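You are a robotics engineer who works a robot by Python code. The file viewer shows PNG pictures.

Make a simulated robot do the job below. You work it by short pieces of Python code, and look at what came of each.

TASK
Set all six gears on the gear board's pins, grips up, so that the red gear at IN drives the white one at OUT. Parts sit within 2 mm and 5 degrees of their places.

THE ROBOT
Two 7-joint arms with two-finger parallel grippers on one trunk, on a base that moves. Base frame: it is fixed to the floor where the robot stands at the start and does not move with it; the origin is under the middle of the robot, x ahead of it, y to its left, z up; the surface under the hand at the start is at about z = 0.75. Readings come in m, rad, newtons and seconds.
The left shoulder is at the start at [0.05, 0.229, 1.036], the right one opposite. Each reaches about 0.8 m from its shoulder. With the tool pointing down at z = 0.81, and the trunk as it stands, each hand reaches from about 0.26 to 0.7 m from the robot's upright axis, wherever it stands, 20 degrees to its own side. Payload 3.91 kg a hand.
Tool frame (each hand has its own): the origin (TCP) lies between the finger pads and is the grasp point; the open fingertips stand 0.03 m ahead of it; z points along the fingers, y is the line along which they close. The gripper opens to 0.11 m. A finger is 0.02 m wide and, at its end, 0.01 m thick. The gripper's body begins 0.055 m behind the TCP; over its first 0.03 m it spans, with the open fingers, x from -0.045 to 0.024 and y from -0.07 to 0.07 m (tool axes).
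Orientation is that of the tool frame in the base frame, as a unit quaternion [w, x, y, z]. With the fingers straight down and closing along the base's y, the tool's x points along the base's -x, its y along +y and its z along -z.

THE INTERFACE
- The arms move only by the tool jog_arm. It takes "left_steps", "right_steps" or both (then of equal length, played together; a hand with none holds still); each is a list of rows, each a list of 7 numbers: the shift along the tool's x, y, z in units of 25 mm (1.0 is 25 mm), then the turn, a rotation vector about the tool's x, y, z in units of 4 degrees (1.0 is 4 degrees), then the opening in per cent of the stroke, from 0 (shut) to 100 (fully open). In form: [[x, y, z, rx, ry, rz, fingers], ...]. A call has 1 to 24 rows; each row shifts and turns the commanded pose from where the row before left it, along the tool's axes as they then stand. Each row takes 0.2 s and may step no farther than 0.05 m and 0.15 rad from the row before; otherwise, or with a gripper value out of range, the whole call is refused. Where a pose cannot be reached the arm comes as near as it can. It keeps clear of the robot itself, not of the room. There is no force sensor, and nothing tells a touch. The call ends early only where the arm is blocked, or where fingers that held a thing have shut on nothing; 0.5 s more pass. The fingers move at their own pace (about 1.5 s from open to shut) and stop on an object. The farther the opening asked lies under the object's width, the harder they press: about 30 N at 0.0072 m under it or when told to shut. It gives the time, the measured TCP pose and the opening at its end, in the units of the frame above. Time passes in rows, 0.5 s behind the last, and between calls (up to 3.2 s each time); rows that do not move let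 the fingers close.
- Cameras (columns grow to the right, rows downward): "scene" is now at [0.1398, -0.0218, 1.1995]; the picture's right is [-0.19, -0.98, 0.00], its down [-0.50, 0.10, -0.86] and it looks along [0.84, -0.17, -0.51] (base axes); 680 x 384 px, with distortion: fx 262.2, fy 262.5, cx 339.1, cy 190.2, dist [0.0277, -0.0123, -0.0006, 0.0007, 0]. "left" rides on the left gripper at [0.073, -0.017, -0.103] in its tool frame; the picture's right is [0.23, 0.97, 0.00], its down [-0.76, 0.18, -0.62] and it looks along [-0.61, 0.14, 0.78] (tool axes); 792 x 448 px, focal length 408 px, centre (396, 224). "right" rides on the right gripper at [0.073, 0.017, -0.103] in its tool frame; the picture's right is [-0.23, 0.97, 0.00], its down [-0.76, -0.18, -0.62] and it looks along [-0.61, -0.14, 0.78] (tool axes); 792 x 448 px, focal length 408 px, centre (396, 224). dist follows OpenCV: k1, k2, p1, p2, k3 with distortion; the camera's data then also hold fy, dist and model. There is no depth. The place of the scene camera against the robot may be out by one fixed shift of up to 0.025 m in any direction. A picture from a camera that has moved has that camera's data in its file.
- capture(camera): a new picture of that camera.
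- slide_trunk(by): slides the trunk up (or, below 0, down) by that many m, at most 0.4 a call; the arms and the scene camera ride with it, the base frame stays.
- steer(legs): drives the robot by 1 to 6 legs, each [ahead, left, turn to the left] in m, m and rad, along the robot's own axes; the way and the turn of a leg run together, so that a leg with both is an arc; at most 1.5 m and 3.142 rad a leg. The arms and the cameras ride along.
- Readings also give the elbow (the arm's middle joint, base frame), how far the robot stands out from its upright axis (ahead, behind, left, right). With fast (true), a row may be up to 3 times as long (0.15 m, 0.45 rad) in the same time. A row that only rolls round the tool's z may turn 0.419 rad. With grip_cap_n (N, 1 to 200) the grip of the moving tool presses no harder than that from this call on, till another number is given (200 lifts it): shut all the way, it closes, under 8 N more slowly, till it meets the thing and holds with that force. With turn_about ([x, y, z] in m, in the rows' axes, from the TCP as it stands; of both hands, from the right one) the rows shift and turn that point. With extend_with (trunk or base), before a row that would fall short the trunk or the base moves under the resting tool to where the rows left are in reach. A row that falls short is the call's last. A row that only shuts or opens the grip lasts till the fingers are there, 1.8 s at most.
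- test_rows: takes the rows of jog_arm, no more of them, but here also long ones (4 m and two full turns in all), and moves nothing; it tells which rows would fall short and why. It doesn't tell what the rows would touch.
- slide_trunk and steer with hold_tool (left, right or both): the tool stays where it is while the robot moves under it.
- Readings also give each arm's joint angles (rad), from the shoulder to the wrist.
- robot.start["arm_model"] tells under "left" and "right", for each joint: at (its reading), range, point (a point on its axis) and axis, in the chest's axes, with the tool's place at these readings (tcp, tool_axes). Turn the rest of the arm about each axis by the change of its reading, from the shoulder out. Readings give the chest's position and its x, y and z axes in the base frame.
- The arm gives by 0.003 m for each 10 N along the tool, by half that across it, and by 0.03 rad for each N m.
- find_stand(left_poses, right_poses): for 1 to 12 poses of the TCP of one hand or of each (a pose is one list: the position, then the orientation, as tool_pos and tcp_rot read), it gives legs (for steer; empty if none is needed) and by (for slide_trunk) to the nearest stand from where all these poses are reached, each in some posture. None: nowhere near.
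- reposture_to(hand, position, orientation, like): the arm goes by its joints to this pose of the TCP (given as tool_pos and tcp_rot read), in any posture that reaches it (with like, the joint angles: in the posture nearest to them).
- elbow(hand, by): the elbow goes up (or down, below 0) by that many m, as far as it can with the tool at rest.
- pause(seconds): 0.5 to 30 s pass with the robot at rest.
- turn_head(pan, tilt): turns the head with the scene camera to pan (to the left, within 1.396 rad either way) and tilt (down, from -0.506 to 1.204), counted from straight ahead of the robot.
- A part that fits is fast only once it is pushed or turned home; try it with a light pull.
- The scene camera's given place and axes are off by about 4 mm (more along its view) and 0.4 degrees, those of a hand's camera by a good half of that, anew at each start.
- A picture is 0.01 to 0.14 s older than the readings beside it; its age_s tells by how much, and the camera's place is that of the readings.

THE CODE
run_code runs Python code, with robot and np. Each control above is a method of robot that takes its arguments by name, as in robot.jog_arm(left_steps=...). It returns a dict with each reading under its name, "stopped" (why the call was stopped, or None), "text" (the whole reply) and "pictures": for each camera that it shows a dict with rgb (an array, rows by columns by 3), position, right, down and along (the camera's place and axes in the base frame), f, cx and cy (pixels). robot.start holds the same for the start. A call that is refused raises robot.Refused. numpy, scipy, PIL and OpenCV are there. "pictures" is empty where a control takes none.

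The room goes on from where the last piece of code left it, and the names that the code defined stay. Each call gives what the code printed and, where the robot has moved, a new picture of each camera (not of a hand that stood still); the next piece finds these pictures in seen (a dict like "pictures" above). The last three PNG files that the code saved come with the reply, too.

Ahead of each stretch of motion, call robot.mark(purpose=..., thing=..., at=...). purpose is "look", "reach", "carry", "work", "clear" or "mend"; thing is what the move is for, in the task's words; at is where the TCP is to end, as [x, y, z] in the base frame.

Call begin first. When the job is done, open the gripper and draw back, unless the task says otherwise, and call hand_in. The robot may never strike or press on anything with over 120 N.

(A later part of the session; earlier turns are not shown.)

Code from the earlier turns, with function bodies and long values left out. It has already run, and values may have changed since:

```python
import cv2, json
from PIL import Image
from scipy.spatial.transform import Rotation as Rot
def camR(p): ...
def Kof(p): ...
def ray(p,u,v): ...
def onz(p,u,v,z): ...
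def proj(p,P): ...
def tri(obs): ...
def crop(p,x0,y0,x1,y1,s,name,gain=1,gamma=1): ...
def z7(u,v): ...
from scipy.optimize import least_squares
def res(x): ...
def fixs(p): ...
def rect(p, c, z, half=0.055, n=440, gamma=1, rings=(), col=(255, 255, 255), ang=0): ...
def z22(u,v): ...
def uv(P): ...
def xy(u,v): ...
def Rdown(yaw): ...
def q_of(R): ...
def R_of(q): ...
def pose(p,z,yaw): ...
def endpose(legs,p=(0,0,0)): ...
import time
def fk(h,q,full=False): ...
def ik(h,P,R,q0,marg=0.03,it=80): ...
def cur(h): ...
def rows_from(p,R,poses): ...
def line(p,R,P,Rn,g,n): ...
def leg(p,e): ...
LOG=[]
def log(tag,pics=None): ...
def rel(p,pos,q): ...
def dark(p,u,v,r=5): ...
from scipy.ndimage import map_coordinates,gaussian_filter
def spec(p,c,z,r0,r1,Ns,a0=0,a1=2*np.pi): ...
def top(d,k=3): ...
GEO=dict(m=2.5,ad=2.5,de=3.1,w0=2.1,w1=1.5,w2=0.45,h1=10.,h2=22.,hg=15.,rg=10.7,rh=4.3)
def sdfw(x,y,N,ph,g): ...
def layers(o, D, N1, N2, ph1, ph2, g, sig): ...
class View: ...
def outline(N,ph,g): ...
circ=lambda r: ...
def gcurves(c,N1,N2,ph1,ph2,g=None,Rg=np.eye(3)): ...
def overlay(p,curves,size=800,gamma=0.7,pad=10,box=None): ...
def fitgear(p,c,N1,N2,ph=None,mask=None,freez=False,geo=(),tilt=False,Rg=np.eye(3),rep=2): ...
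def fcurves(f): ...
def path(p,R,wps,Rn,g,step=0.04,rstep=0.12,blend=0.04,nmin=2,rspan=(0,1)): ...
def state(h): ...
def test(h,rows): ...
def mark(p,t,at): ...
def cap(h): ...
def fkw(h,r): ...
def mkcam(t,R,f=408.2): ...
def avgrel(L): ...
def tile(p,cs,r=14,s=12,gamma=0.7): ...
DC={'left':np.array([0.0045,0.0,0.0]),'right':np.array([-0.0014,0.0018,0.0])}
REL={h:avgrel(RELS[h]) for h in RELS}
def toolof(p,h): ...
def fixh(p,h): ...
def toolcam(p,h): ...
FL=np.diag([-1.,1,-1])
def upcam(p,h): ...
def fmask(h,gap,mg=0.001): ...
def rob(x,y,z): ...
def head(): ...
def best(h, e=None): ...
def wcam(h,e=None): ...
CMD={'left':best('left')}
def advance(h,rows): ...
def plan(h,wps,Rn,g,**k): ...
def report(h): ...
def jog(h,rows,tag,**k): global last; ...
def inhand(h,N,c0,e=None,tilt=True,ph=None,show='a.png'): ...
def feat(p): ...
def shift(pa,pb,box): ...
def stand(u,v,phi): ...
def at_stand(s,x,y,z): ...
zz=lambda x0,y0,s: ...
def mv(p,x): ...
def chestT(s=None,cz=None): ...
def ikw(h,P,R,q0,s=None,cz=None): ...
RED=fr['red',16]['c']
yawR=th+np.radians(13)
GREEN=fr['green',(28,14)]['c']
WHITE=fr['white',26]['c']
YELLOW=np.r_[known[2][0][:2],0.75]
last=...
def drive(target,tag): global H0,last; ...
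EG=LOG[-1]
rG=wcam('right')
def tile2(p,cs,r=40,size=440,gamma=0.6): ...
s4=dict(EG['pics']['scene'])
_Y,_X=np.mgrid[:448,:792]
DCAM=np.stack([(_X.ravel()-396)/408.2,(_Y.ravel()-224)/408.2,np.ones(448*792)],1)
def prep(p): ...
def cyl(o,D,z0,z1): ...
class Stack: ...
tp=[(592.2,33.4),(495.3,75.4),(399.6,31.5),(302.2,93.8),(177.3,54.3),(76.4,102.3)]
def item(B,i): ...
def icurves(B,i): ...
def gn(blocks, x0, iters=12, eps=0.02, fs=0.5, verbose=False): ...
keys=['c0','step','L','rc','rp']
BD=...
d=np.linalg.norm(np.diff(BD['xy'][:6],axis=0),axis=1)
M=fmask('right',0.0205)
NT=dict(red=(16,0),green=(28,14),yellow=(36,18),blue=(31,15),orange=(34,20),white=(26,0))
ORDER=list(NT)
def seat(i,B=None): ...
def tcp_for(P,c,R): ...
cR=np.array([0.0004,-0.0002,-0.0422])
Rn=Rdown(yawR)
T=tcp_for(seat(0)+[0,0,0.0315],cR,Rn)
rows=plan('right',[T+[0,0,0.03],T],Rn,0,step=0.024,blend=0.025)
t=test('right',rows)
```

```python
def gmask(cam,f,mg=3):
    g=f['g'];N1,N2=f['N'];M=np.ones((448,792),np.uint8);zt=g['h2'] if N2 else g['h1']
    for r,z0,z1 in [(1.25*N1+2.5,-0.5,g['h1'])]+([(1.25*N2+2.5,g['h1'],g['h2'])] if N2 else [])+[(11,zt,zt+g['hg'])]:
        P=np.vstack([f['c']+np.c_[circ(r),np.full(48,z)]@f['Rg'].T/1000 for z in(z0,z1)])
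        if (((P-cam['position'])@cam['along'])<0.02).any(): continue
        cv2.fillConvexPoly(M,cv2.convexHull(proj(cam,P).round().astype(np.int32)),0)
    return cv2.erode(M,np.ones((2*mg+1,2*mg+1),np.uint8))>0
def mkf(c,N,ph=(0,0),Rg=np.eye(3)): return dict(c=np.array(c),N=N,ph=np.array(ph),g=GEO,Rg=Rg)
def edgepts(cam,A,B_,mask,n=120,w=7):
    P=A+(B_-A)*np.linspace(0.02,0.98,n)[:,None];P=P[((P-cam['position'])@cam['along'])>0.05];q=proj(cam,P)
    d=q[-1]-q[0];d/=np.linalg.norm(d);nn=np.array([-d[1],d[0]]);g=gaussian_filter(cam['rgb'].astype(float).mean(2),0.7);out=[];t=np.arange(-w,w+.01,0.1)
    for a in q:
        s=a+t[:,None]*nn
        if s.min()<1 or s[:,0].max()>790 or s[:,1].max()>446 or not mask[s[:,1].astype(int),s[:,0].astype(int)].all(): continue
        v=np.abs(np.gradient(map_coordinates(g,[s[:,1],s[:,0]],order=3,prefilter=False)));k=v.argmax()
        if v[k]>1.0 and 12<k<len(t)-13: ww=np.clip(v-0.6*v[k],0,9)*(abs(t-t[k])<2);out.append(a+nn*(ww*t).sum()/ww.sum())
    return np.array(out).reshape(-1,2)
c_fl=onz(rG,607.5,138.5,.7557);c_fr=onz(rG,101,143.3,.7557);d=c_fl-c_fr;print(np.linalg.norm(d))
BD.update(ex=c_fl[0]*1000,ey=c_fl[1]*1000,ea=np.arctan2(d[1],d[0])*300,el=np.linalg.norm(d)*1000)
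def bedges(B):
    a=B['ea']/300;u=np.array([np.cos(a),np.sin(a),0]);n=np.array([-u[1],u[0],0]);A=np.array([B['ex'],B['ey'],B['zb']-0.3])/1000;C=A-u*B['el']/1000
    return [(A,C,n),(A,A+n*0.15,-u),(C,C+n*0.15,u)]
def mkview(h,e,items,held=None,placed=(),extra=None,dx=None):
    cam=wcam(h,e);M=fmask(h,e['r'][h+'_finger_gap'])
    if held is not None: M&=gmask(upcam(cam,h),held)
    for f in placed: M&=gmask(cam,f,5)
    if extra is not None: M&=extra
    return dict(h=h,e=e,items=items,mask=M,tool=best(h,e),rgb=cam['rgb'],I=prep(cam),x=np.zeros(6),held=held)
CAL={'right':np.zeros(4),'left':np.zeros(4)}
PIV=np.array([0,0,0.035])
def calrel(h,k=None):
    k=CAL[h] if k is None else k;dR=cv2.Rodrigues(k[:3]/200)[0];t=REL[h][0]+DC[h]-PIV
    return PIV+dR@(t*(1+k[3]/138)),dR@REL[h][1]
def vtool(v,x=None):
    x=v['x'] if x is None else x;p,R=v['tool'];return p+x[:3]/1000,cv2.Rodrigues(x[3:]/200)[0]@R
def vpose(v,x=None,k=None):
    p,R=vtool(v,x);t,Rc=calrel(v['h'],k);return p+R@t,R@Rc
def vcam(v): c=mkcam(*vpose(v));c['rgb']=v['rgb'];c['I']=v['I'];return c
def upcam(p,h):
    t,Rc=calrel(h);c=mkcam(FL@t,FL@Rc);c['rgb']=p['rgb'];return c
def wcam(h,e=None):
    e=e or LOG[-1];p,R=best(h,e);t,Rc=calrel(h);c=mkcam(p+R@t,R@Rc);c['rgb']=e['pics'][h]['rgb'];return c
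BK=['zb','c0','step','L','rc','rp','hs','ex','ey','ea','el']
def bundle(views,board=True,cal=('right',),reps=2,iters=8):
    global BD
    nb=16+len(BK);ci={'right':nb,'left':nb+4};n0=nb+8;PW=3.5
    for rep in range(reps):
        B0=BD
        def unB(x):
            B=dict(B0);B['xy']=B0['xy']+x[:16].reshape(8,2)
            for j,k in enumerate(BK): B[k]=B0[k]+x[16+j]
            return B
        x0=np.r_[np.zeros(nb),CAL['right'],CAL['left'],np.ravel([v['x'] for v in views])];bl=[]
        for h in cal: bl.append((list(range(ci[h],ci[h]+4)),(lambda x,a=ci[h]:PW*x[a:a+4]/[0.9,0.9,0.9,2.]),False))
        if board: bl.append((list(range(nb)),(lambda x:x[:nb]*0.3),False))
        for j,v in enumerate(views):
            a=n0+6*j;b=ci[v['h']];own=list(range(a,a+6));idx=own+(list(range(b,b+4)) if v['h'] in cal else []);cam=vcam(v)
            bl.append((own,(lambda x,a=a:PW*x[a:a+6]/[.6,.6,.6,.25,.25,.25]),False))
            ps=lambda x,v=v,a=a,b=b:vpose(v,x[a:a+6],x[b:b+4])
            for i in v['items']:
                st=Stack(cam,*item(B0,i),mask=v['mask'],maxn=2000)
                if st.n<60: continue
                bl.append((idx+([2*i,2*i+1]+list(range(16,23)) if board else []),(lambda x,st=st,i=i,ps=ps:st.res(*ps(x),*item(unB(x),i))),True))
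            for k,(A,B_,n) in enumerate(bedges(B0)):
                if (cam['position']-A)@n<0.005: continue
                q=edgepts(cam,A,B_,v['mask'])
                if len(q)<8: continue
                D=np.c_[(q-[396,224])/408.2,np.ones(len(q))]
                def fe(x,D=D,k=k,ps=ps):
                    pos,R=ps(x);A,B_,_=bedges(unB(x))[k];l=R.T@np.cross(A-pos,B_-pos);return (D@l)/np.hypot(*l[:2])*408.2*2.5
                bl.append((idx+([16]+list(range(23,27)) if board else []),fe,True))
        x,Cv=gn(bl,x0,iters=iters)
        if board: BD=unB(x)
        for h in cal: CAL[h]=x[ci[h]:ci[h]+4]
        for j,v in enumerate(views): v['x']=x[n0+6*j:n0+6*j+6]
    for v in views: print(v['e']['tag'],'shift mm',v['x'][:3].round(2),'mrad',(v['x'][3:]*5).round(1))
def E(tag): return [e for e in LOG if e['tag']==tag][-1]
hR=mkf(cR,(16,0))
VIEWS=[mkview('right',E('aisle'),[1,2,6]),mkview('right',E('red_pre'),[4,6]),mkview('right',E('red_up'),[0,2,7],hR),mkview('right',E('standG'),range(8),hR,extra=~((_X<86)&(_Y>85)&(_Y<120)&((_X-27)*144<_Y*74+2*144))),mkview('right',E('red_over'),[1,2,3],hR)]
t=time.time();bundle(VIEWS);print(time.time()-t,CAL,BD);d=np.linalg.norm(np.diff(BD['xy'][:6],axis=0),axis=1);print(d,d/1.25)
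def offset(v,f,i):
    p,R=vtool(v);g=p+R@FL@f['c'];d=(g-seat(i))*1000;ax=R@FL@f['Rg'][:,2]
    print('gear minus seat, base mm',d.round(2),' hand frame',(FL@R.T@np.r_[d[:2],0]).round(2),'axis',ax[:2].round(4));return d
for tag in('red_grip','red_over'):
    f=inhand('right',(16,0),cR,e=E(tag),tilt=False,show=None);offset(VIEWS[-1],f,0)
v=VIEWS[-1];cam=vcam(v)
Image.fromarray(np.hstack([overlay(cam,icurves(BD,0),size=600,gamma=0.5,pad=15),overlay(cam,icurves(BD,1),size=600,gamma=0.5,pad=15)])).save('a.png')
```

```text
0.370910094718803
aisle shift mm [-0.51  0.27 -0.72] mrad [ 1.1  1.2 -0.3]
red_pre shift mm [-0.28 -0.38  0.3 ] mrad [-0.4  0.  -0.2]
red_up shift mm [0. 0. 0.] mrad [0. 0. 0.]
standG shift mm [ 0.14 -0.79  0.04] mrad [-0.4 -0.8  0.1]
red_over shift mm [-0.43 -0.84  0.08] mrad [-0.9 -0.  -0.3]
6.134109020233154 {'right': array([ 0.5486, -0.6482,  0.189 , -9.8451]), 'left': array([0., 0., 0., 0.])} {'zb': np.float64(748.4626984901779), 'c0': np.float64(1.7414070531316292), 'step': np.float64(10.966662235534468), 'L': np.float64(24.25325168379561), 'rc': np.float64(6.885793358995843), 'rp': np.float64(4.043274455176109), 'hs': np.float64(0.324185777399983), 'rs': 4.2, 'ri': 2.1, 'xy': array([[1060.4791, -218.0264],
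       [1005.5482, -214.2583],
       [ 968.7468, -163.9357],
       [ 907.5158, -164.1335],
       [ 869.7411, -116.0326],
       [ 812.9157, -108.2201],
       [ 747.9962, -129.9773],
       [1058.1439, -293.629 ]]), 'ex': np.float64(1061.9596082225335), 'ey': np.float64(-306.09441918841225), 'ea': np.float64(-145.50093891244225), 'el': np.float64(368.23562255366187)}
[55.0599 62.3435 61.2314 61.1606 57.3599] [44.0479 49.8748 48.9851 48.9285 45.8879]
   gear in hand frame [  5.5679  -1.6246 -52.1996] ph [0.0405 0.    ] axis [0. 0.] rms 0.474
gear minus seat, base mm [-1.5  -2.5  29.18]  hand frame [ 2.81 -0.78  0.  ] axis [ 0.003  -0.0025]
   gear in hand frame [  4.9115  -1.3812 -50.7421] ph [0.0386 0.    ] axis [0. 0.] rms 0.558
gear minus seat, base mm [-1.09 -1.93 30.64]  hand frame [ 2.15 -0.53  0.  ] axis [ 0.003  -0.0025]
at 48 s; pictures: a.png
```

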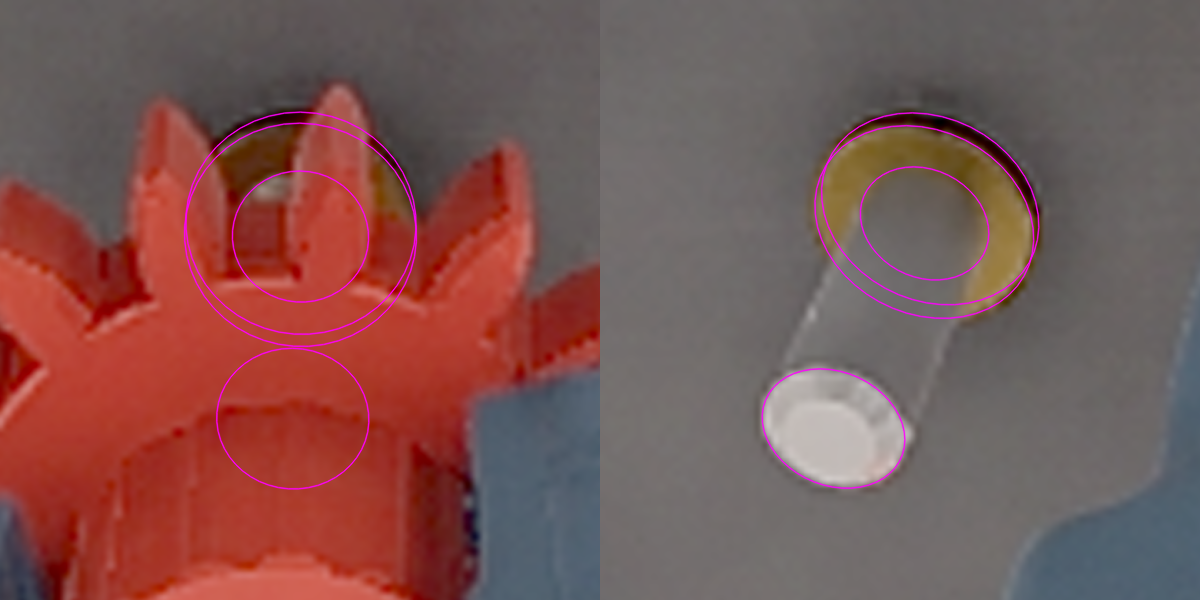

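```python
def gn(blocks,x0,iters=12,eps=0.02,fs=0.5,verbose=False,fixed=()):
    x=np.array(x0,float)
    for it in range(iters):
        H=np.eye(len(x))*1e-6;g=np.zeros(len(x));cost=0
        for idx,fn,rob_ in blocks:
            idx=[k for k in idx if k not in fixed and k not in FIXED]
            r=fn(x);w=1/np.sqrt(1+(r/fs)**2) if rob_ else np.ones_like(r);J=[]
            for k in idx: y=x.copy();y[k]+=1e-4;J.append((fn(y)-r)/1e-4)
            J=np.array(J);H[np.ix_(idx,idx)]+=(J*w)@J.T;g[idx]+=J@(w*r);cost+=(w*r*r).sum()
        dx=-np.linalg.solve(H,g);dx*=min(1.2,1.5/np.abs(dx).max());x+=dx
        if verbose: print(it,cost,np.abs(dx).max())
        if np.abs(dx).max()<0.005: break
    return x,np.linalg.inv(H)
FIXED=(30,34)
CAL['right']=np.zeros(4)
BD.update(zb=756.,xy=np.array([[1063.93,-213.07],[1008.59,-209.31],[971.41,-158.62],[909.82,-158.84],[871.73,-110.49],[814.53,-102.65],[749.85,-124.52],[1061.55,-288.81]]),ex=c_fl[0]*1000,ey=c_fl[1]*1000,el=370.9,L=24.7,step=11.1,hs=0.7)
for v in VIEWS: v['x']=np.zeros(6)
T=[]
for v in VIEWS:
    cam=vcam(v);print(v['e']['tag'],cam['position'],[Stack(cam,*item(BD,i),mask=v['mask']).n for i in v['items']])
bundle(VIEWS,reps=3);print(CAL,BD);d=np.linalg.norm(np.diff(BD['xy'][:6],axis=0),axis=1);print(d,d/1.25)
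for tag in('red_grip','red_over'):
    f=inhand('right',(16,0),cR,e=E(tag),tilt=False,show=None);offset(VIEWS[-1],f,0)
T=[overlay(vcam(VIEWS[j]),icurves(BD,i),size=400,gamma=0.5,pad=8) for j,i in[(0,1),(0,2),(2,0),(4,0),(4,1),(4,2)]]
Image.fromarray(np.vstack([np.hstack(T[:3]),np.hstack(T[3:])])).save('a.png')
```

```text
aisle [0.7234 0.1376 1.115 ] [114, 840, 191]
red_pre [0.7369 0.0647 0.9666] [1773, 347]
red_up [0.9489 0.1315 1.0262] [0, 2, 0]
standG [ 0.9973 -0.1092  1.0266] [1421, 1121, 1281, 1686, 2788, 3355, 350, 360]
red_over [ 1.1007 -0.1514  0.9337] [1981, 3900, 4137]
aisle shift mm [-0.25  0.43 -0.47] mrad [ 0.9  0.6 -0. ]
red_pre shift mm [ 0.05 -0.24  0.29] mrad [-0.3  0.   0.1]
red_up shift mm [0. 0. 0.] mrad [0. 0. 0.]
standG shift mm [ 0.36 -0.21 -0.06] mrad [-0.2 -0.4  0.2]
red_over shift mm [-0.17  0.    0.24] mrad [-0.7  0.2 -0.2]
{'right': array([ 0.2769, -0.5037, -0.0631,  0.    ]), 'left': array([0., 0., 0., 0.])} {'zb': np.float64(758.4593352266252), 'c0': np.float64(1.6999163763133045), 'step': np.float64(10.976383107270493), 'L': np.float64(24.298471292761047), 'rc': np.float64(6.879384598246784), 'rp': np.float64(4.041183585778971), 'hs': np.float64(0.23164899428306923), 'rs': 4.2, 'ri': 2.1, 'xy': array([[1063.5666, -212.5752],
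       [1008.6711, -208.8657],
       [ 971.8503, -158.6397],
       [ 910.7287, -158.9097],
       [ 872.9926, -110.948 ],
       [ 816.276 , -103.2125],
       [ 751.5005, -124.9978],
       [1061.3704, -288.1427]]), 'ex': np.float64(1065.189752265888), 'ey': np.float64(-300.5139320954263), 'ea': np.float64(-145.20110774800233), 'el': np.float64(367.6864298348302)}
[55.0207 62.277  61.1221 61.0273 57.2417] [44.0165 49.8216 48.8977 48.8219 45.7934]
   gear in hand frame [  0.4372  -0.2176 -42.4239] ph [0.0409 0.    ] axis [0. 0.] rms 0.475
gear minus seat, base mm [-1.58 -2.55 29.16]  hand frame [ 2.88 -0.85  0.  ] axis [ 0.0032 -0.0027]
   gear in hand frame [ -0.2187   0.0212 -40.9632] ph [0.0389 0.    ] axis [0. 0.] rms 0.559
gear minus seat, base mm [-1.17 -1.98 30.62]  hand frame [ 2.22 -0.6   0.  ] axis [ 0.0032 -0.0027]
at 48 s; pictures: a.png
```

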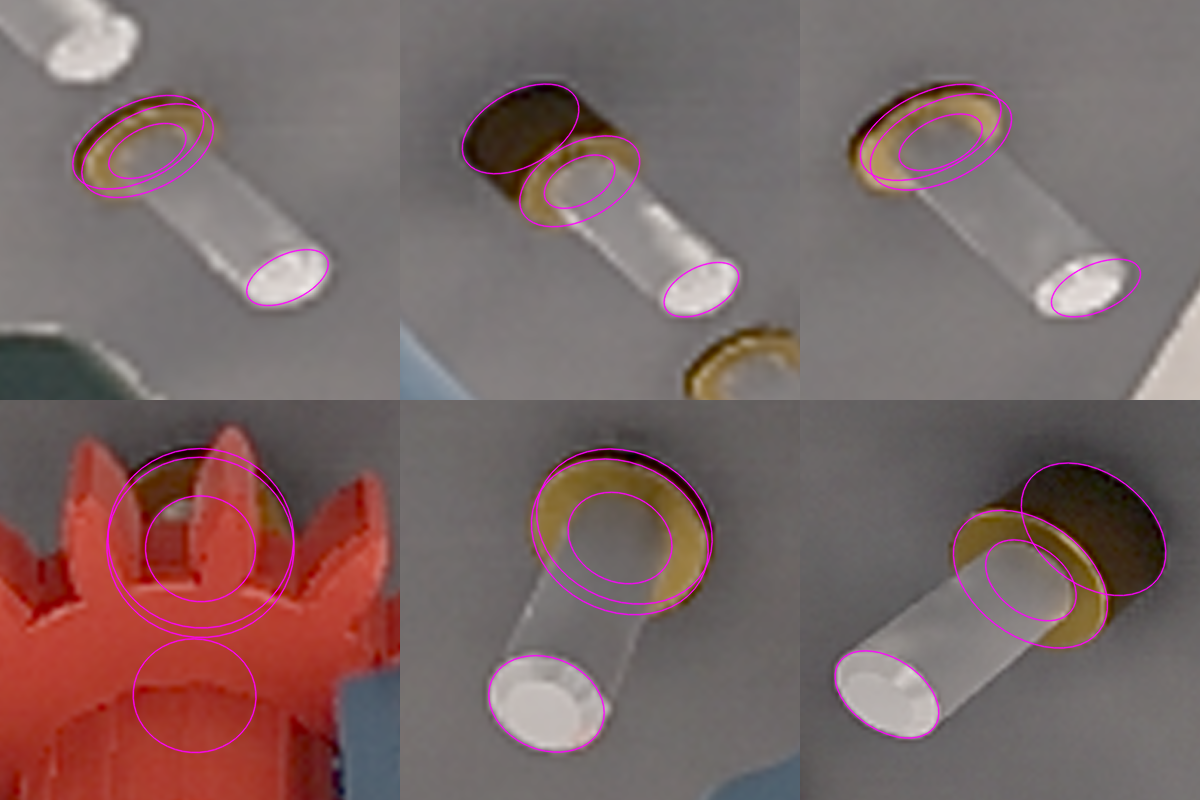

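```python
BODY={'right':[(0,432),(75,328),(695,233),(791,335),(791,447),(0,447)],'left':[(0,352),(93,250),(683,334),(752,440),(752,447),(0,447)]}
def fmask(h,gap,mg=0.001):
    c=mkcam(*calrel(h));M=np.ones((448,792),np.uint8)
    def box(x0,x1,y0,y1,z0,z1):
        q=proj(c,np.array([[x,y,z] for x in(x0,x1) for y in(y0,y1) for z in(z0,z1)]))
        cv2.fillConvexPoly(M,cv2.convexHull(q.round().astype(np.int32)),0)
    for s in(-1,1):
        box(-0.01-mg,0.01+mg,s*(gap/2-mg*.3),s*(gap/2+0.011+mg),-0.058,0.03+mg)
        box(-0.01-mg,0.01+mg,s*(gap/2-mg*.3),s*(gap/2+0.016+mg),-0.058,0.006+mg)
        box(-0.016,0.016,s*(gap/2),s*(gap/2+0.02),-0.065,-0.052)
    cv2.fillPoly(M,[np.array(BODY[h])],0)
    return M>0
VIEWS=[mkview('right',E('aisle'),[1,2,6]),mkview('right',E('red_pre'),[4,6]),mkview('right',E('red_up'),[0,2,7],hR),mkview('right',E('standG'),range(8),hR,extra=~((_X<86)&(_Y>85)&(_Y<120)&((_X-27)*144<_Y*74+2*144))),mkview('right',E('red_over'),[1,2,3],hR)]
bundle(VIEWS,reps=3);print(CAL,BD);d=np.linalg.norm(np.diff(BD['xy'][:6],axis=0),axis=1);print(d,d/1.25)
for n,c0,js in [('white',WHITE,(0,1,3)),('yellow',YELLOW,(0,3)),('red',RED,(0,1))]:
    obs=[]
    for j in js:
        cam=vcam(VIEWS[j]);f=fitgear(cam,c0,*NT[n],mask=VIEWS[j]['mask'],rep=3,ph={'white':[0.0838,0],'yellow':[0.039,0.216],'red':[0.172,0]}[n]);print(n,j,f['c'],f['ph'],f['rms']);obs.append((cam,*proj(cam,f['c']+[0,0,.0087])[0]))
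    print(tri(obs))
crop(VIEWS[2]['rgb'],660,140,720,180,16,'a.png',gamma=0.5)
crop(E('red_pre')['pics']['right'],520,180,580,235,16,'b.png',gamma=0.5)
```

```text
aisle shift mm [-0.15  0.26 -0.71] mrad [ 1.1  0.8 -0.3]
red_pre shift mm [-0.44 -0.22  0.16] mrad [-0.3  0.3 -0.2]
red_up shift mm [ 0.5  -0.07  0.33] mrad [-0.4 -0.4  0.6]
standG shift mm [ 0.31 -0.09  0.14] mrad [-0.1 -0.1  0.2]
red_over shift mm [-0.22  0.11  0.08] mrad [-0.7 -0.  -0.2]
{'right': array([ 0.4615, -0.5876, -0.1813,  0.    ]), 'left': array([0., 0., 0., 0.])} {'zb': np.float64(758.1523043057465), 'c0': np.float64(1.7109899226008278), 'step': np.float64(10.96903740264799), 'L': np.float64(24.330482558730328), 'rc': np.float64(6.886926383484356), 'rp': np.float64(4.047013933553041), 'hs': np.float64(2.5463120421621124), 'rs': 4.2, 'ri': 2.1, 'xy': array([[1063.4703, -212.5353],
       [1008.5083, -208.8653],
       [ 971.607 , -158.6027],
       [ 910.3279, -158.9214],
       [ 872.4302, -110.8718],
       [ 815.522 , -103.1523],
       [ 752.6244, -124.9734],
       [1060.7639, -286.6104]]), 'ex': np.float64(1065.092631981696), 'ey': np.float64(-300.6042344365408), 'ea': np.float64(-144.96533604226738), 'el': np.float64(368.46930748199856)}
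[55.0844 62.3541 61.28   61.1964 57.4294] [44.0675 49.8833 49.024  48.9571 45.9435]
white 0 [ 0.6425 -0.098   0.75  ] [0.0855 0.    ] 0.9528538801805373
white 1 [ 0.6431 -0.0979  0.75  ] [0.0851 0.    ] 1.1492071738041434
white 3 [ 0.6435 -0.0982  0.75  ] [0.0773 0.    ] 1.0997320705098035
(array([ 0.6427, -0.0983,  0.7582]), [array([ 0.1999, -0.1165]), array([-0.2867,  0.0159]), array([0.0597, 0.2004])])
yellow 0 [ 0.5458 -0.2515  0.75  ] [  0.0368 -13.9569] 0.48808169682196667
yellow 3 [ 0.546  -0.2518  0.75  ] [0.0358 0.2186] 0.6016336654224674
(array([ 0.5456, -0.2519,  0.7584]), [array([-0.0072,  0.0525]), array([ 0.0082, -0.068 ])])
red 0 [0.6992 0.0004 0.75  ] [0.1752 0.    ] 0.37596102881737514
red 1 [0.6997 0.0003 0.75  ] [0.1723 0.    ] 0.4138478245698254
(array([ 0.6991, -0.0007,  0.7556]), [array([ 0.0289, -0.0876]), array([-0.0168,  0.1606])])
at 48 s; pictures: a.png, b.png
```

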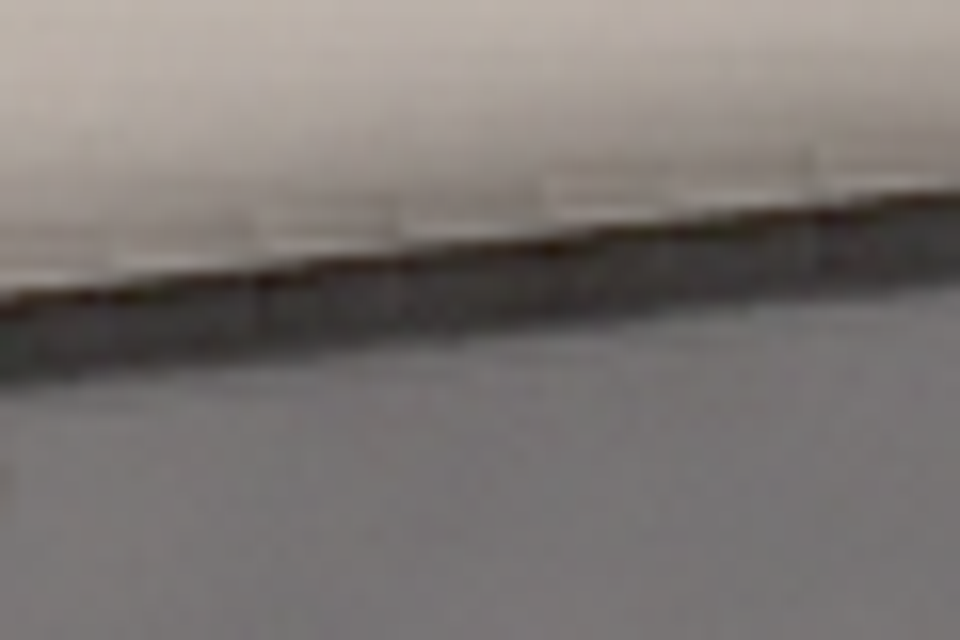

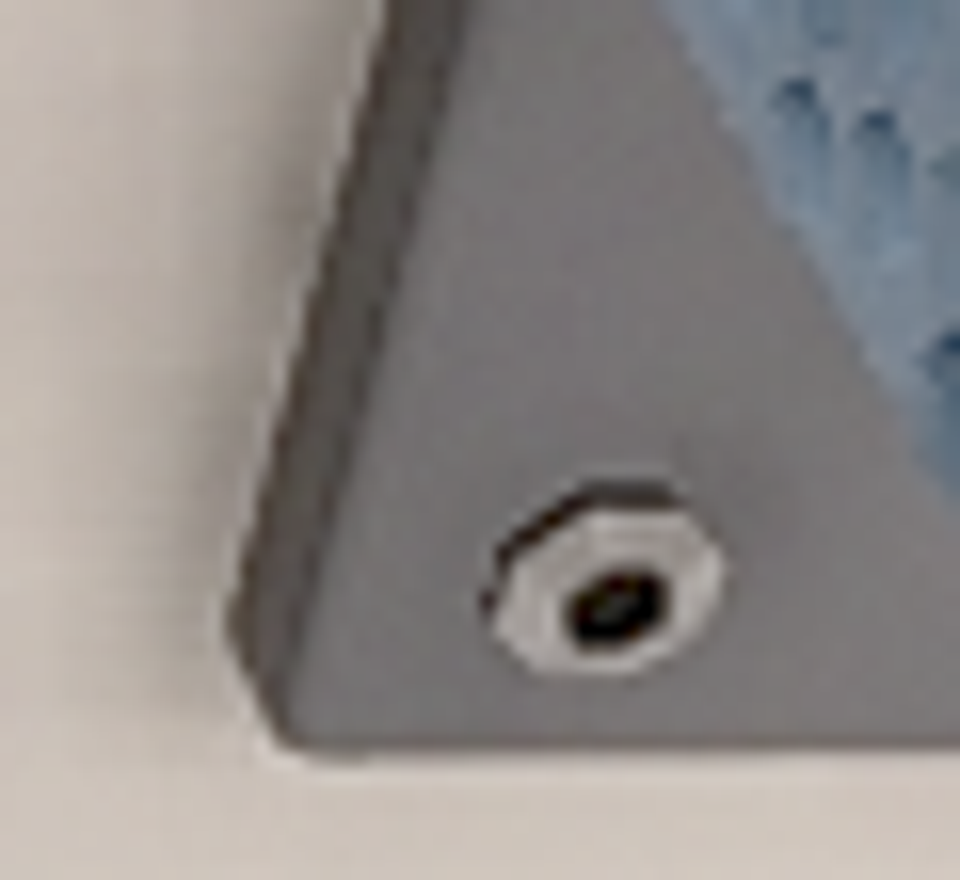

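```python
def along_ray(h,f,z):
    o=FL@calrel(h)[0];t=f['c']+[0,0,.012];t=o+(t-o)*(z+.012-o[2])/(t[2]-o[2]);f=dict(f);f['c']=t-[0,0,.012];return f
hR=along_ray('right',inhand('right',(16,0),cR,e=E('red_over'),tilt=False,show=None),-0.0415);print(hR['c'])
d=offset(VIEWS[-1],hR,0)
def nudge(h,dmm,tag,g=0,n=2,dyaw=0,rv=None,**k):
    p,R=CMD[h];Rn=Rot.from_rotvec([0,0,dyaw] if rv is None else rv).as_matrix()@R
    return jog(h,rows_from(p,R,path(p,R,[p+np.array(dmm)/1000],Rn,g,nmin=n)),tag,**k)
def locate(h,items,held=None,placed=(),e=None,extra=None):
    v=mkview(h,e or LOG[-1],items,held,placed,extra);bundle([v],board=False,cal=(),reps=2);return v
e=nudge('right',[-d[0],-d[1],-3.0],'red_al1')
v=locate('right',[1,2,3],hR);d=offset(v,hR,0)
```

```text
gear in hand frame [ -0.2164   0.0321 -40.9797] ph [0.0401 0.    ] axis [0. 0.] rms 0.558
[ 0.0001 -0.     -0.0415]
gear minus seat, base mm [-1.27 -2.18 30.23]  hand frame [ 2.43 -0.64  0.  ] axis [ 0.003  -0.0027]
right t 48.6 stopped None p [ 1.0634 -0.2121  0.8286] tilt [-0.0029  0.003 ] yaw -1.8393 gap 0.0205 
   err mm [-2.1375 -1.5617  0.1911] mrad [ 2.9435  2.9433 -7.2536] q [1.237, 0.867, -1.262, 2.236, 1.433, -1.744, 1.674] chest [1.206, 0.1465, 1.0353]
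red_al1 shift mm [-0.72 -0.43 -0.3 ] mrad [-0.8  0.3 -0.1]
gear minus seat, base mm [-1.03  0.02 26.95]  hand frame [ 0.25 -1.   -0.  ] axis [ 0.0032 -0.0022]
at 49 s; pictures: scene, right
```

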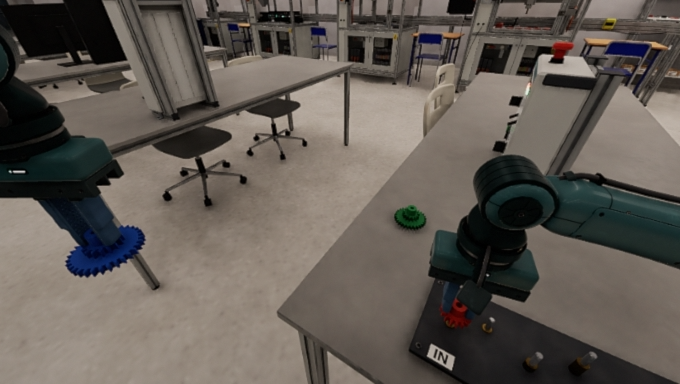

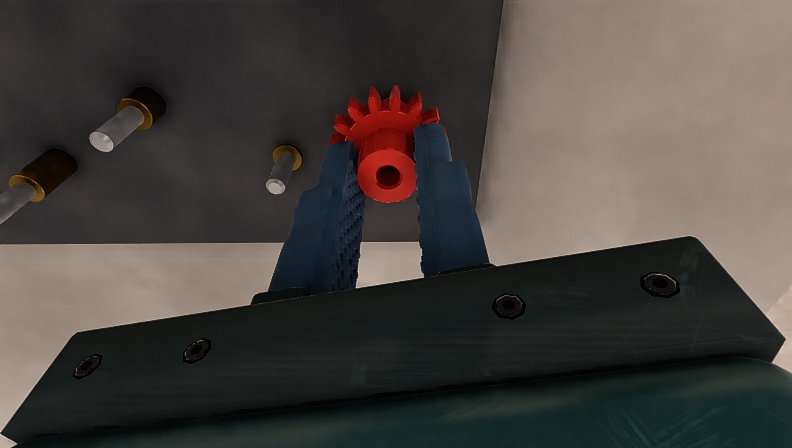

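```python
def steps(h,dl,tag,g=0,dyaw=0,**k):
    p,R=CMD[h];Rn=Rot.from_rotvec([0,0,dyaw]).as_matrix()@R
    return jog(h,rows_from(p,R,[(p+a/1000,Rn,g) for a in np.cumsum(np.array(dl,float),0)]),tag,**k)
e=steps('right',[[-d[0],-d[1],-0.5],[0,0,-1.5],[0,0,-2.5],[0,0,-3]],'red_in1')
v=locate('right',[1,2,3],hR);d=offset(v,hR,0)
f=inhand('right',(16,0),hR['c'],tilt=False,ph=hR['ph'],show=None)
```

```text
right t 49.7 stopped None p [ 1.0649 -0.2119  0.821 ] tilt [-0.0033  0.0027] yaw -1.8392 gap 0.0205 
   err mm [-1.5823 -1.3442  0.0299] mrad [ 2.6538  3.3103 -7.1195] q [1.222, 0.864, -1.272, 2.234, 1.412, -1.733, 1.674] chest [1.206, 0.1465, 1.0353]
red_in1 shift mm [-0.86  0.   -0.05] mrad [-0.5  0.6  0.4]
gear minus seat, base mm [ 0.39  0.65 19.55]  hand frame [-0.73  0.21  0.  ] axis [ 0.0039 -0.0022]
   gear in hand frame [ -0.4337   0.1088 -40.5207] ph [0.0419 0.    ] axis [0. 0.] rms 0.495
at 50 s; pictures: scene, right
```

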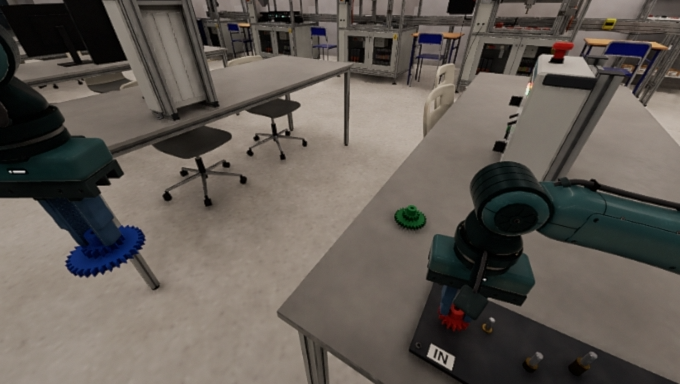

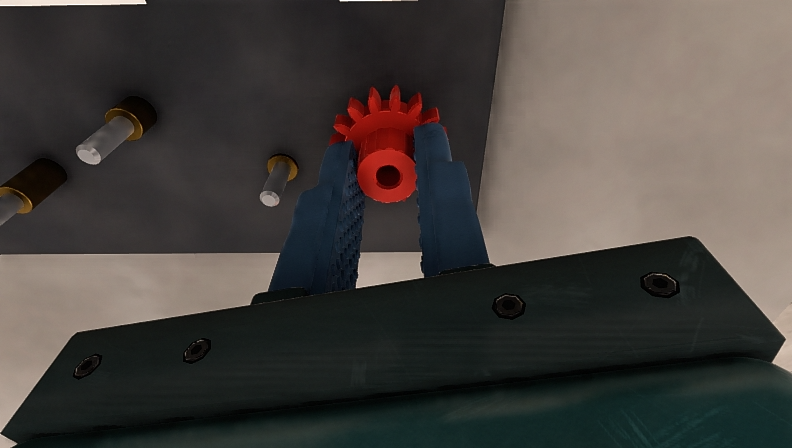

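```python
e=steps('right',[[-0.2,-0.3,-4],[0,0,-6],[0,0,-5.5],[0,0,-3],[0,0,-1.8]],'red_in2')
v=locate('right',[1,2,3],hR);d=offset(v,hR,0)
f=inhand('right',(16,0),hR['c'],tilt=False,ph=hR['ph'])
```

```text
right t 51.0 stopped None p [ 1.0648 -0.2118  0.8037] tilt [-0.0056 -0.0002] yaw -1.84 gap 0.0205 
   err mm [-1.5734 -0.9106  3.0734] mrad [-0.259   5.5637 -7.9189] q [1.185, 0.864, -1.299, 2.225, 1.356, -1.705, 1.665] chest [1.2067, 0.1471, 1.0357]
red_in2 shift mm [-0.65 -0.2  -0.51] mrad [-0.7 -0.   0.5]
gear minus seat, base mm [0.35 0.45 1.83]  hand frame [-0.53  0.21  0.  ] axis [0.0055 0.0009]
   gear in hand frame [ -0.6331   0.1427 -40.0386] ph [0.0425 0.    ] axis [0. 0.] rms 0.833
at 51 s; pictures: scene, right, a.png
```

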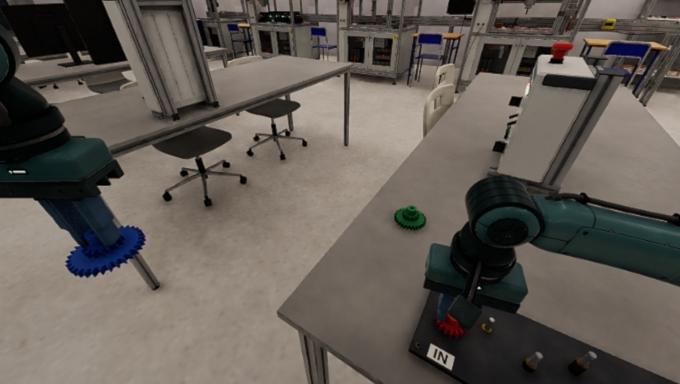

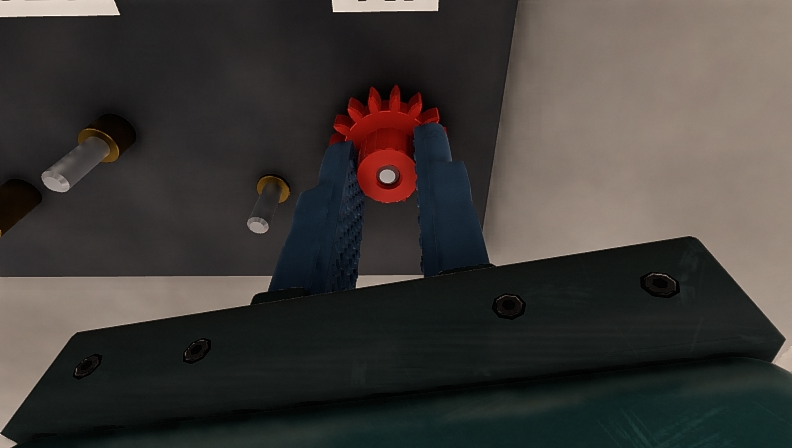

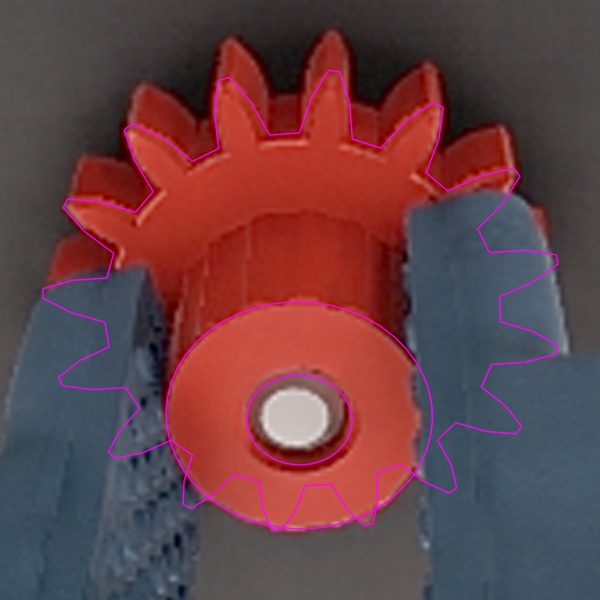

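```python
VR=v
p,R=CMD['right'];mark('clear','red gear',p+[0,0,0.05])
e=jog('right',[[0,0,-2/25,0,0,0,38],[0,0,0,0,0,0,38]],'red_rel')
v=locate('right',[1,2,3],hR);cam=vcam(v)
f=fitgear(cam,seat(0),16,0,mask=fmask('right',last['right_finger_gap']),freez=True,rep=3);print((f['c']-seat(0))*1000,f['ph'],f['rms'])
Image.fromarray(overlay(cam,fcurves(f)+icurves(BD,0)[-1:],size=600)).save('a.png')
s4c=mv(s4,least_squares(lambda x:np.r_[np.ravel([proj(mv(s4,x),seat(i)+[0,0,.0245])[0]-q for i,q in [(0,(453.5,313.3)),(1,(491.5,319)),(2,(539.3,354)),(3,(592.5,354))]])/1,(proj(mv(s4,x),[0.9575,-0.381,0.7853])[0]-zz(385,195,10)(988,421)),(x[:3]-[.008,.005,-.006])/0.004,(x[3:]-[.0144,-.006,-.012])/0.007],np.zeros(6)).x)
print(onz(s4c,*zz(385,195,10)(268,126),0.7853),GREEN)
GREEN=np.r_[onz(s4c,*zz(385,195,10)(268,126),0.7853)[:2],0.7496]
p,R=CMD['right'];T=GREEN+[0,0,0.092]
rows=plan('right',[p+[0,0,0.065],T+[0,0,0.025],T],Rdown(yawR),42,step=0.036,blend=0.035);t=test('right',rows+[[0,0,1.6,0,0,0,42]]);print(len(rows),t)
if 'every' in t and last['right_finger_gap']>0.035:
    mark('reach','green gear',GREEN+[0,0,0.053])
    e=jog('right',rows,'green_pre')
```

```text
right t 51.7 stopped None p [ 1.065  -0.2116  0.8019] tilt [-0.0054 -0.0005] yaw -1.831 gap 0.0415 
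   err mm [-1.279  -0.7365 -0.7598] mrad [-0.4862  5.3544  1.0686] q [1.183, 0.864, -1.3, 2.227, 1.354, -1.703, 1.658] chest [1.2069, 0.1466, 1.0354]
red_rel shift mm [-0.56 -0.27  0.18] mrad [-0.1  0.6  0.6]
[0.4549 0.5675 2.266 ] [0.158 0.   ] 0.8000231899420179
[ 1.0891 -0.4654  0.7853] [ 1.0913 -0.4602  0.75  ]
12 every row is in reach
right t 54.5 stopped None p [ 1.0861 -0.4656  0.8418] tilt [-0.0049  0.0011] yaw -1.8303 gap 0.0459 
   err mm [-2.9326 -0.1987  0.1922] mrad [1.0696 4.8791 1.7404] q [1.456, 0.372, -1.339, 1.002, 1.374, -1.676, 0.949] chest [1.2068, 0.1466, 1.0353]
at 54 s; pictures: scene, right, a.png
```

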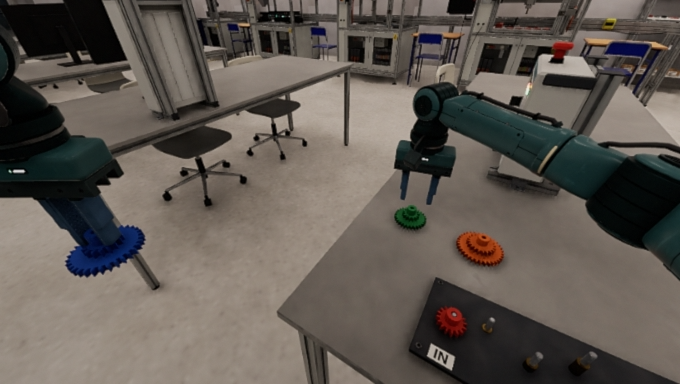

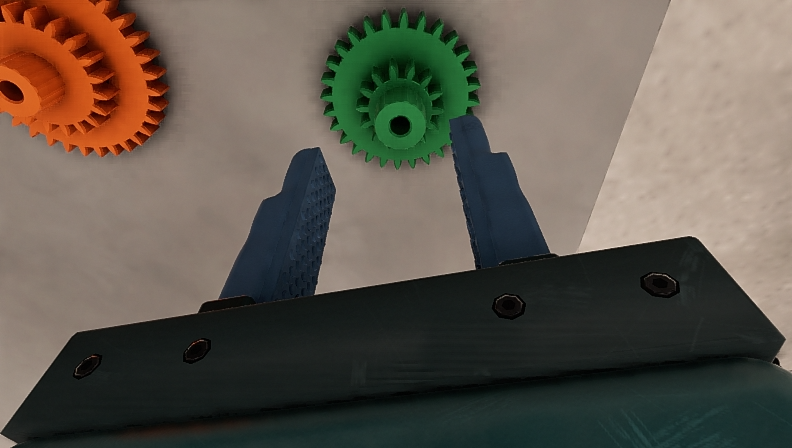

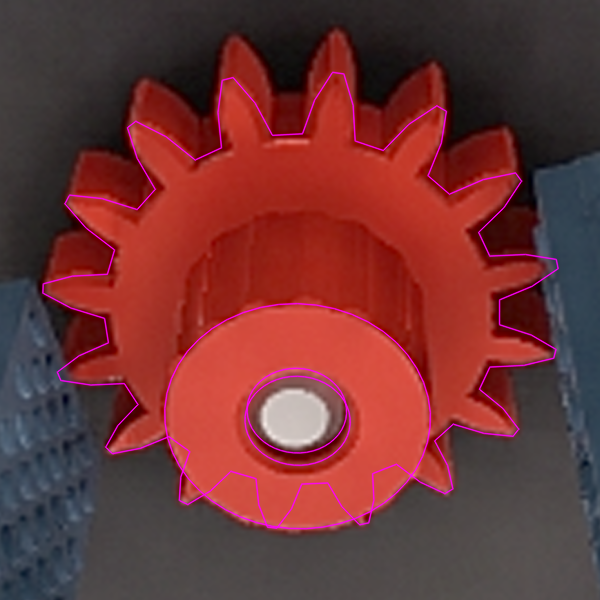

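```python
cam=wcam('right');M=fmask('right',0.0459)
c0=onz(cam,*dark(cam,400,125,14),0.785)-[0,0,.0354]
for N in [(28,14),(27,14),(29,14),(28,13),(28,15)]:
    f=fitgear(cam,c0,*N,mask=M);print(N,f['c'],f['ph'],round(f['rms'],3))
    if N==(28,14): fg=f
c0=onz(cam,10.5,91.5,0.785)-[0,0,.0354]
for N in [(34,20),(33,20),(35,20),(34,19),(34,21)]:
    f=fitgear(cam,c0,*N,mask=M);print(N,f['c'],f['ph'],round(f['rms'],3))
    if N==(34,20): fo=f
ORANGE=fo['c']
p,R=best('right');T=fg['c']+[0,0,0.0535]
mark('reach','green gear',T)
e=nudge('right',(T-p)*1000,'green_at',g=42,n=3,rv=[0,-0.004,0])
f=inhand('right',(28,14),[0,0,-0.0535],tilt=False)
```

```text
(28, 14) [ 1.0895 -0.4678  0.7496] [0.1503 0.3739] 0.502
(27, 14) [ 1.0899 -0.467   0.7496] [0.1166 0.3806] 0.736
(29, 14) [ 1.0891 -0.4683  0.7496] [0.1736 0.3709] 0.842
(28, 13) [ 1.0895 -0.4678  0.7496] [0.1501 0.0789] 0.593
(28, 15) [ 1.0894 -0.4679  0.7496] [0.15  0.001] 0.58
(34, 20) [ 0.9593 -0.3826  0.7496] [-0.0121  0.0928] 0.7
(33, 20) [ 0.9597 -0.3829  0.7496] [0.0035 0.0987] 0.83
(35, 20) [ 0.9592 -0.3813  0.7496] [0.1284 0.0465] 0.87
(34, 19) [ 0.9597 -0.3826  0.7496] [-0.0159  0.0994] 0.826
(34, 21) [ 0.9591 -0.3825  0.7496] [-0.0108  0.0793] 0.811
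right t 55.5 stopped None p [ 1.0904 -0.469   0.8029] tilt [0.0031 0.0023] yaw -1.8309 gap 0.0459 
   err mm [-2.0124 -1.3992 -0.0575] mrad [2.3332 0.8787 1.1133] q [1.393, 0.349, -1.344, 0.958, 1.342, -1.607, 0.929] chest [1.2069, 0.1466, 1.0353]
   gear in hand frame [ -0.3592  -1.3374 -54.4795] ph [-0.0389 -0.0432] axis [0. 0.] rms 0.459
at 56 s; pictures: scene, right, a.png
```

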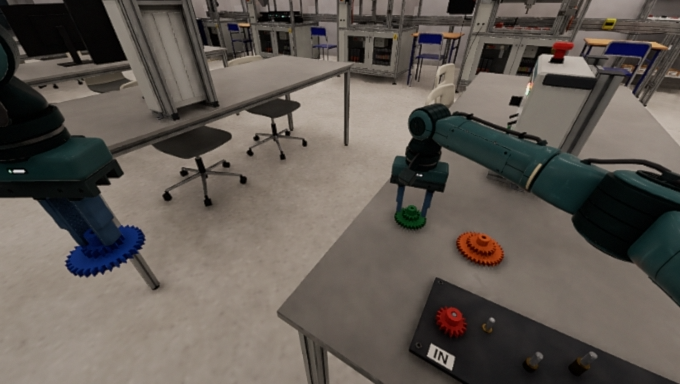

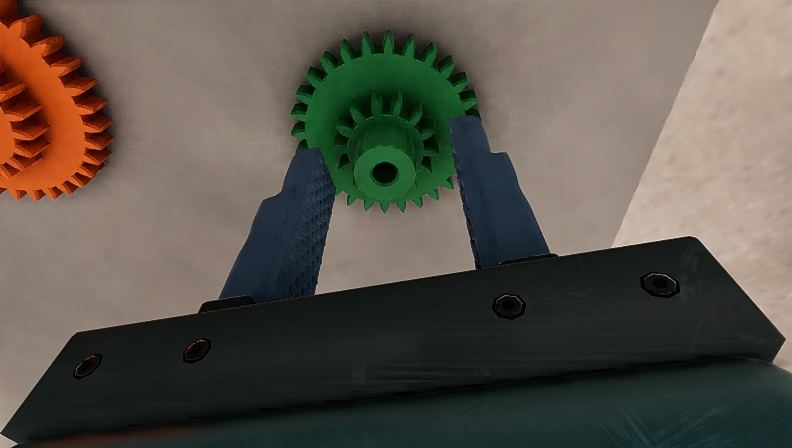

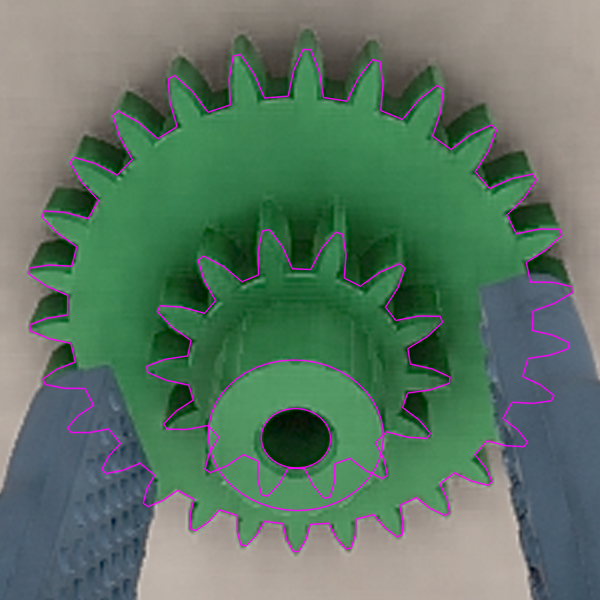

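```python
e=jog('right',[[0.7/25,-1.1/25,0.3/25,0,0,0,34],[0,0,0,0,0,0,0],[0,0,0,0,0,0,0]],'green_grip')
f=inhand('right',(28,14),[0,0,-0.0535],tilt=False,show=None)
hG=along_ray('right',f,(f['c'][2]+0.7496-best('right')[0][2])/2);print(hG['c'])
wrap=lambda a:(a+np.pi)%(2*np.pi)-np.pi
def mesherr(i,pha,phb):
    # turn needed by gear i so that it meshes with gear i-1
    Na=NT[ORDER[i-1]][1] or NT[ORDER[i-1]][0];Nb=NT[ORDER[i]][0];d=seat(i)-seat(i-1);al=np.arctan2(d[1],d[0])
    return wrap(np.pi-Na*(pha-al)-Nb*(phb-al-np.pi))/Nb
PL={'red':mkf(seat(0),(16,0),(0.158,0))}
yaw=yawR+mesherr(1,0.158,yawR+hG['ph'][0]);print(yaw-yawR)
Rn=Rot.from_rotvec([-0.002,-0.004,0]).as_matrix()@Rdown(yaw)
T=tcp_for(seat(1)+[0,0,0.031],hG['c'],Rdown(yaw))+[0.0016,0.001,0]
p,R=CMD['right'];rows=plan('right',[p+[0,0,0.075],T+[0,0,0.035],T],Rn,0,step=0.028,blend=0.04);t=test('right',rows);print(T,len(rows),t)
if 0.017<last['right_finger_gap']<0.023 and 'every' in t:
    mark('carry','green gear',tcp_for(seat(1),hG['c'],Rn))
    e=jog('right',rows,'green_over')
```

```text
right t 56.6 stopped None p [ 1.089  -0.4688  0.8023] tilt [0.0034 0.0027] yaw -1.8349 gap 0.02 
   err mm [-2.526  -2.0653 -0.3038] mrad [ 2.7107  0.6247 -2.8274] q [1.407, 0.356, -1.379, 0.965, 1.372, -1.592, 0.939] chest [1.2067, 0.1467, 1.0345]
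   gear in hand frame [  0.4967  -0.3637 -54.0335] ph [ 0.1939 -0.0393] axis [0. 0.] rms 0.527
[ 0.0002 -0.0003 -0.0534]
-0.015468507375407059
[ 1.0104 -0.2078  0.8442] 17 every row is in reach
right t 60.3 stopped None p [ 1.0107 -0.2088  0.8428] tilt [0.     0.0023] yaw -1.8501 gap 0.02 
   err mm [ 0.2421 -1.0353 -1.4151] mrad [ 4.3263  3.9512 -2.6214] q [1.295, 1.075, -1.276, 2.286, 1.508, -1.695, 1.55] chest [1.2067, 0.1468, 1.0362]
at 60 s; pictures: scene, right
```

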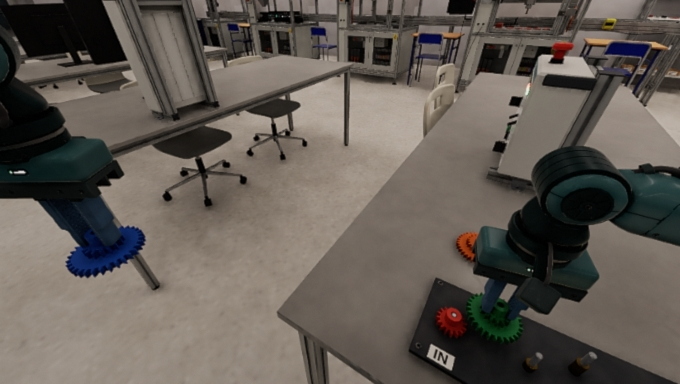

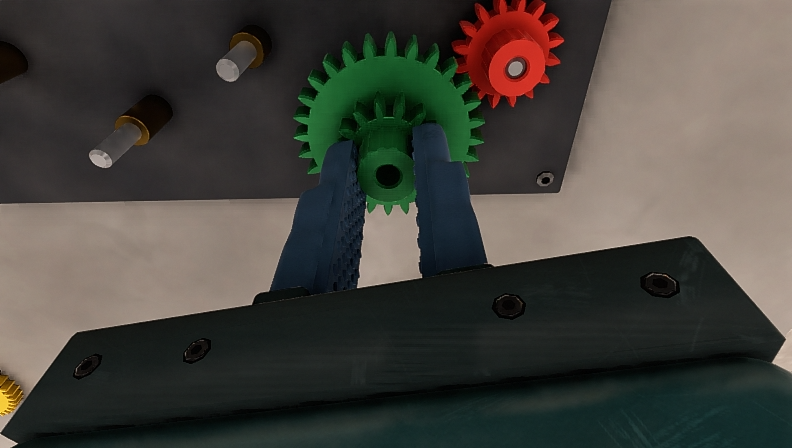

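```python
v=locate('right',[2,3,7],hG,[PL['red']]);VG=v;cam=vcam(v)
M=fmask('right',0.02)&gmask(upcam(cam,'right'),hG)
f=fitgear(cam,seat(0),16,0,ph=PL['red']['ph'],mask=M,rep=2);print('red',(f['c']-seat(0))*1000,f['ph'],f['rms']);PL['red']=f
fh=fitgear(upcam(cam,'right'),hG['c'],28,14,ph=hG['ph'],mask=fmask('right',0.02)&gmask(cam,f,1),freez=True,tilt=True);print(fh['c']*1000,fh['ph'],fh['Rg'][:2,2])
hG2=along_ray('right',fh,hG['c'][2]);print(hG2['c']*1000,hG['c']*1000)
d=offset(v,hG2,1)
def vyaw(v): R=vtool(v)[1];return np.arctan2(-R[1,0],-R[0,0])
print('mesh',mesherr(1,f['ph'][0],vyaw(v)+fh['ph'][0]))
Image.fromarray(np.hstack([overlay(cam,fcurves(f)+icurves(BD,0)[-1:],size=500),overlay(cam,icurves(BD,2),size=500),overlay(cam,icurves(BD,7),size=500)])).save('a.png')
```

```text
green_over shift mm [-0.42 -0.36 -0.12] mrad [-0.7 -0.1 -0.6]
red [ 0.4471 -0.435   0.    ] [0.1599 0.    ] 0.6950695780572809
[  0.3561  -0.3264 -53.5661] [ 0.1943 -0.0315] [0.0034 0.0035]
[  0.2558  -0.2985 -53.367 ] [  0.1613  -0.2708 -53.367 ]
gear minus seat, base mm [ 1.38 -0.39 29.47]  hand frame [-0.    1.43  0.  ] axis [ 0.0023 -0.0059]
mesh 0.0016691937885433866
at 60 s; pictures: a.png
```

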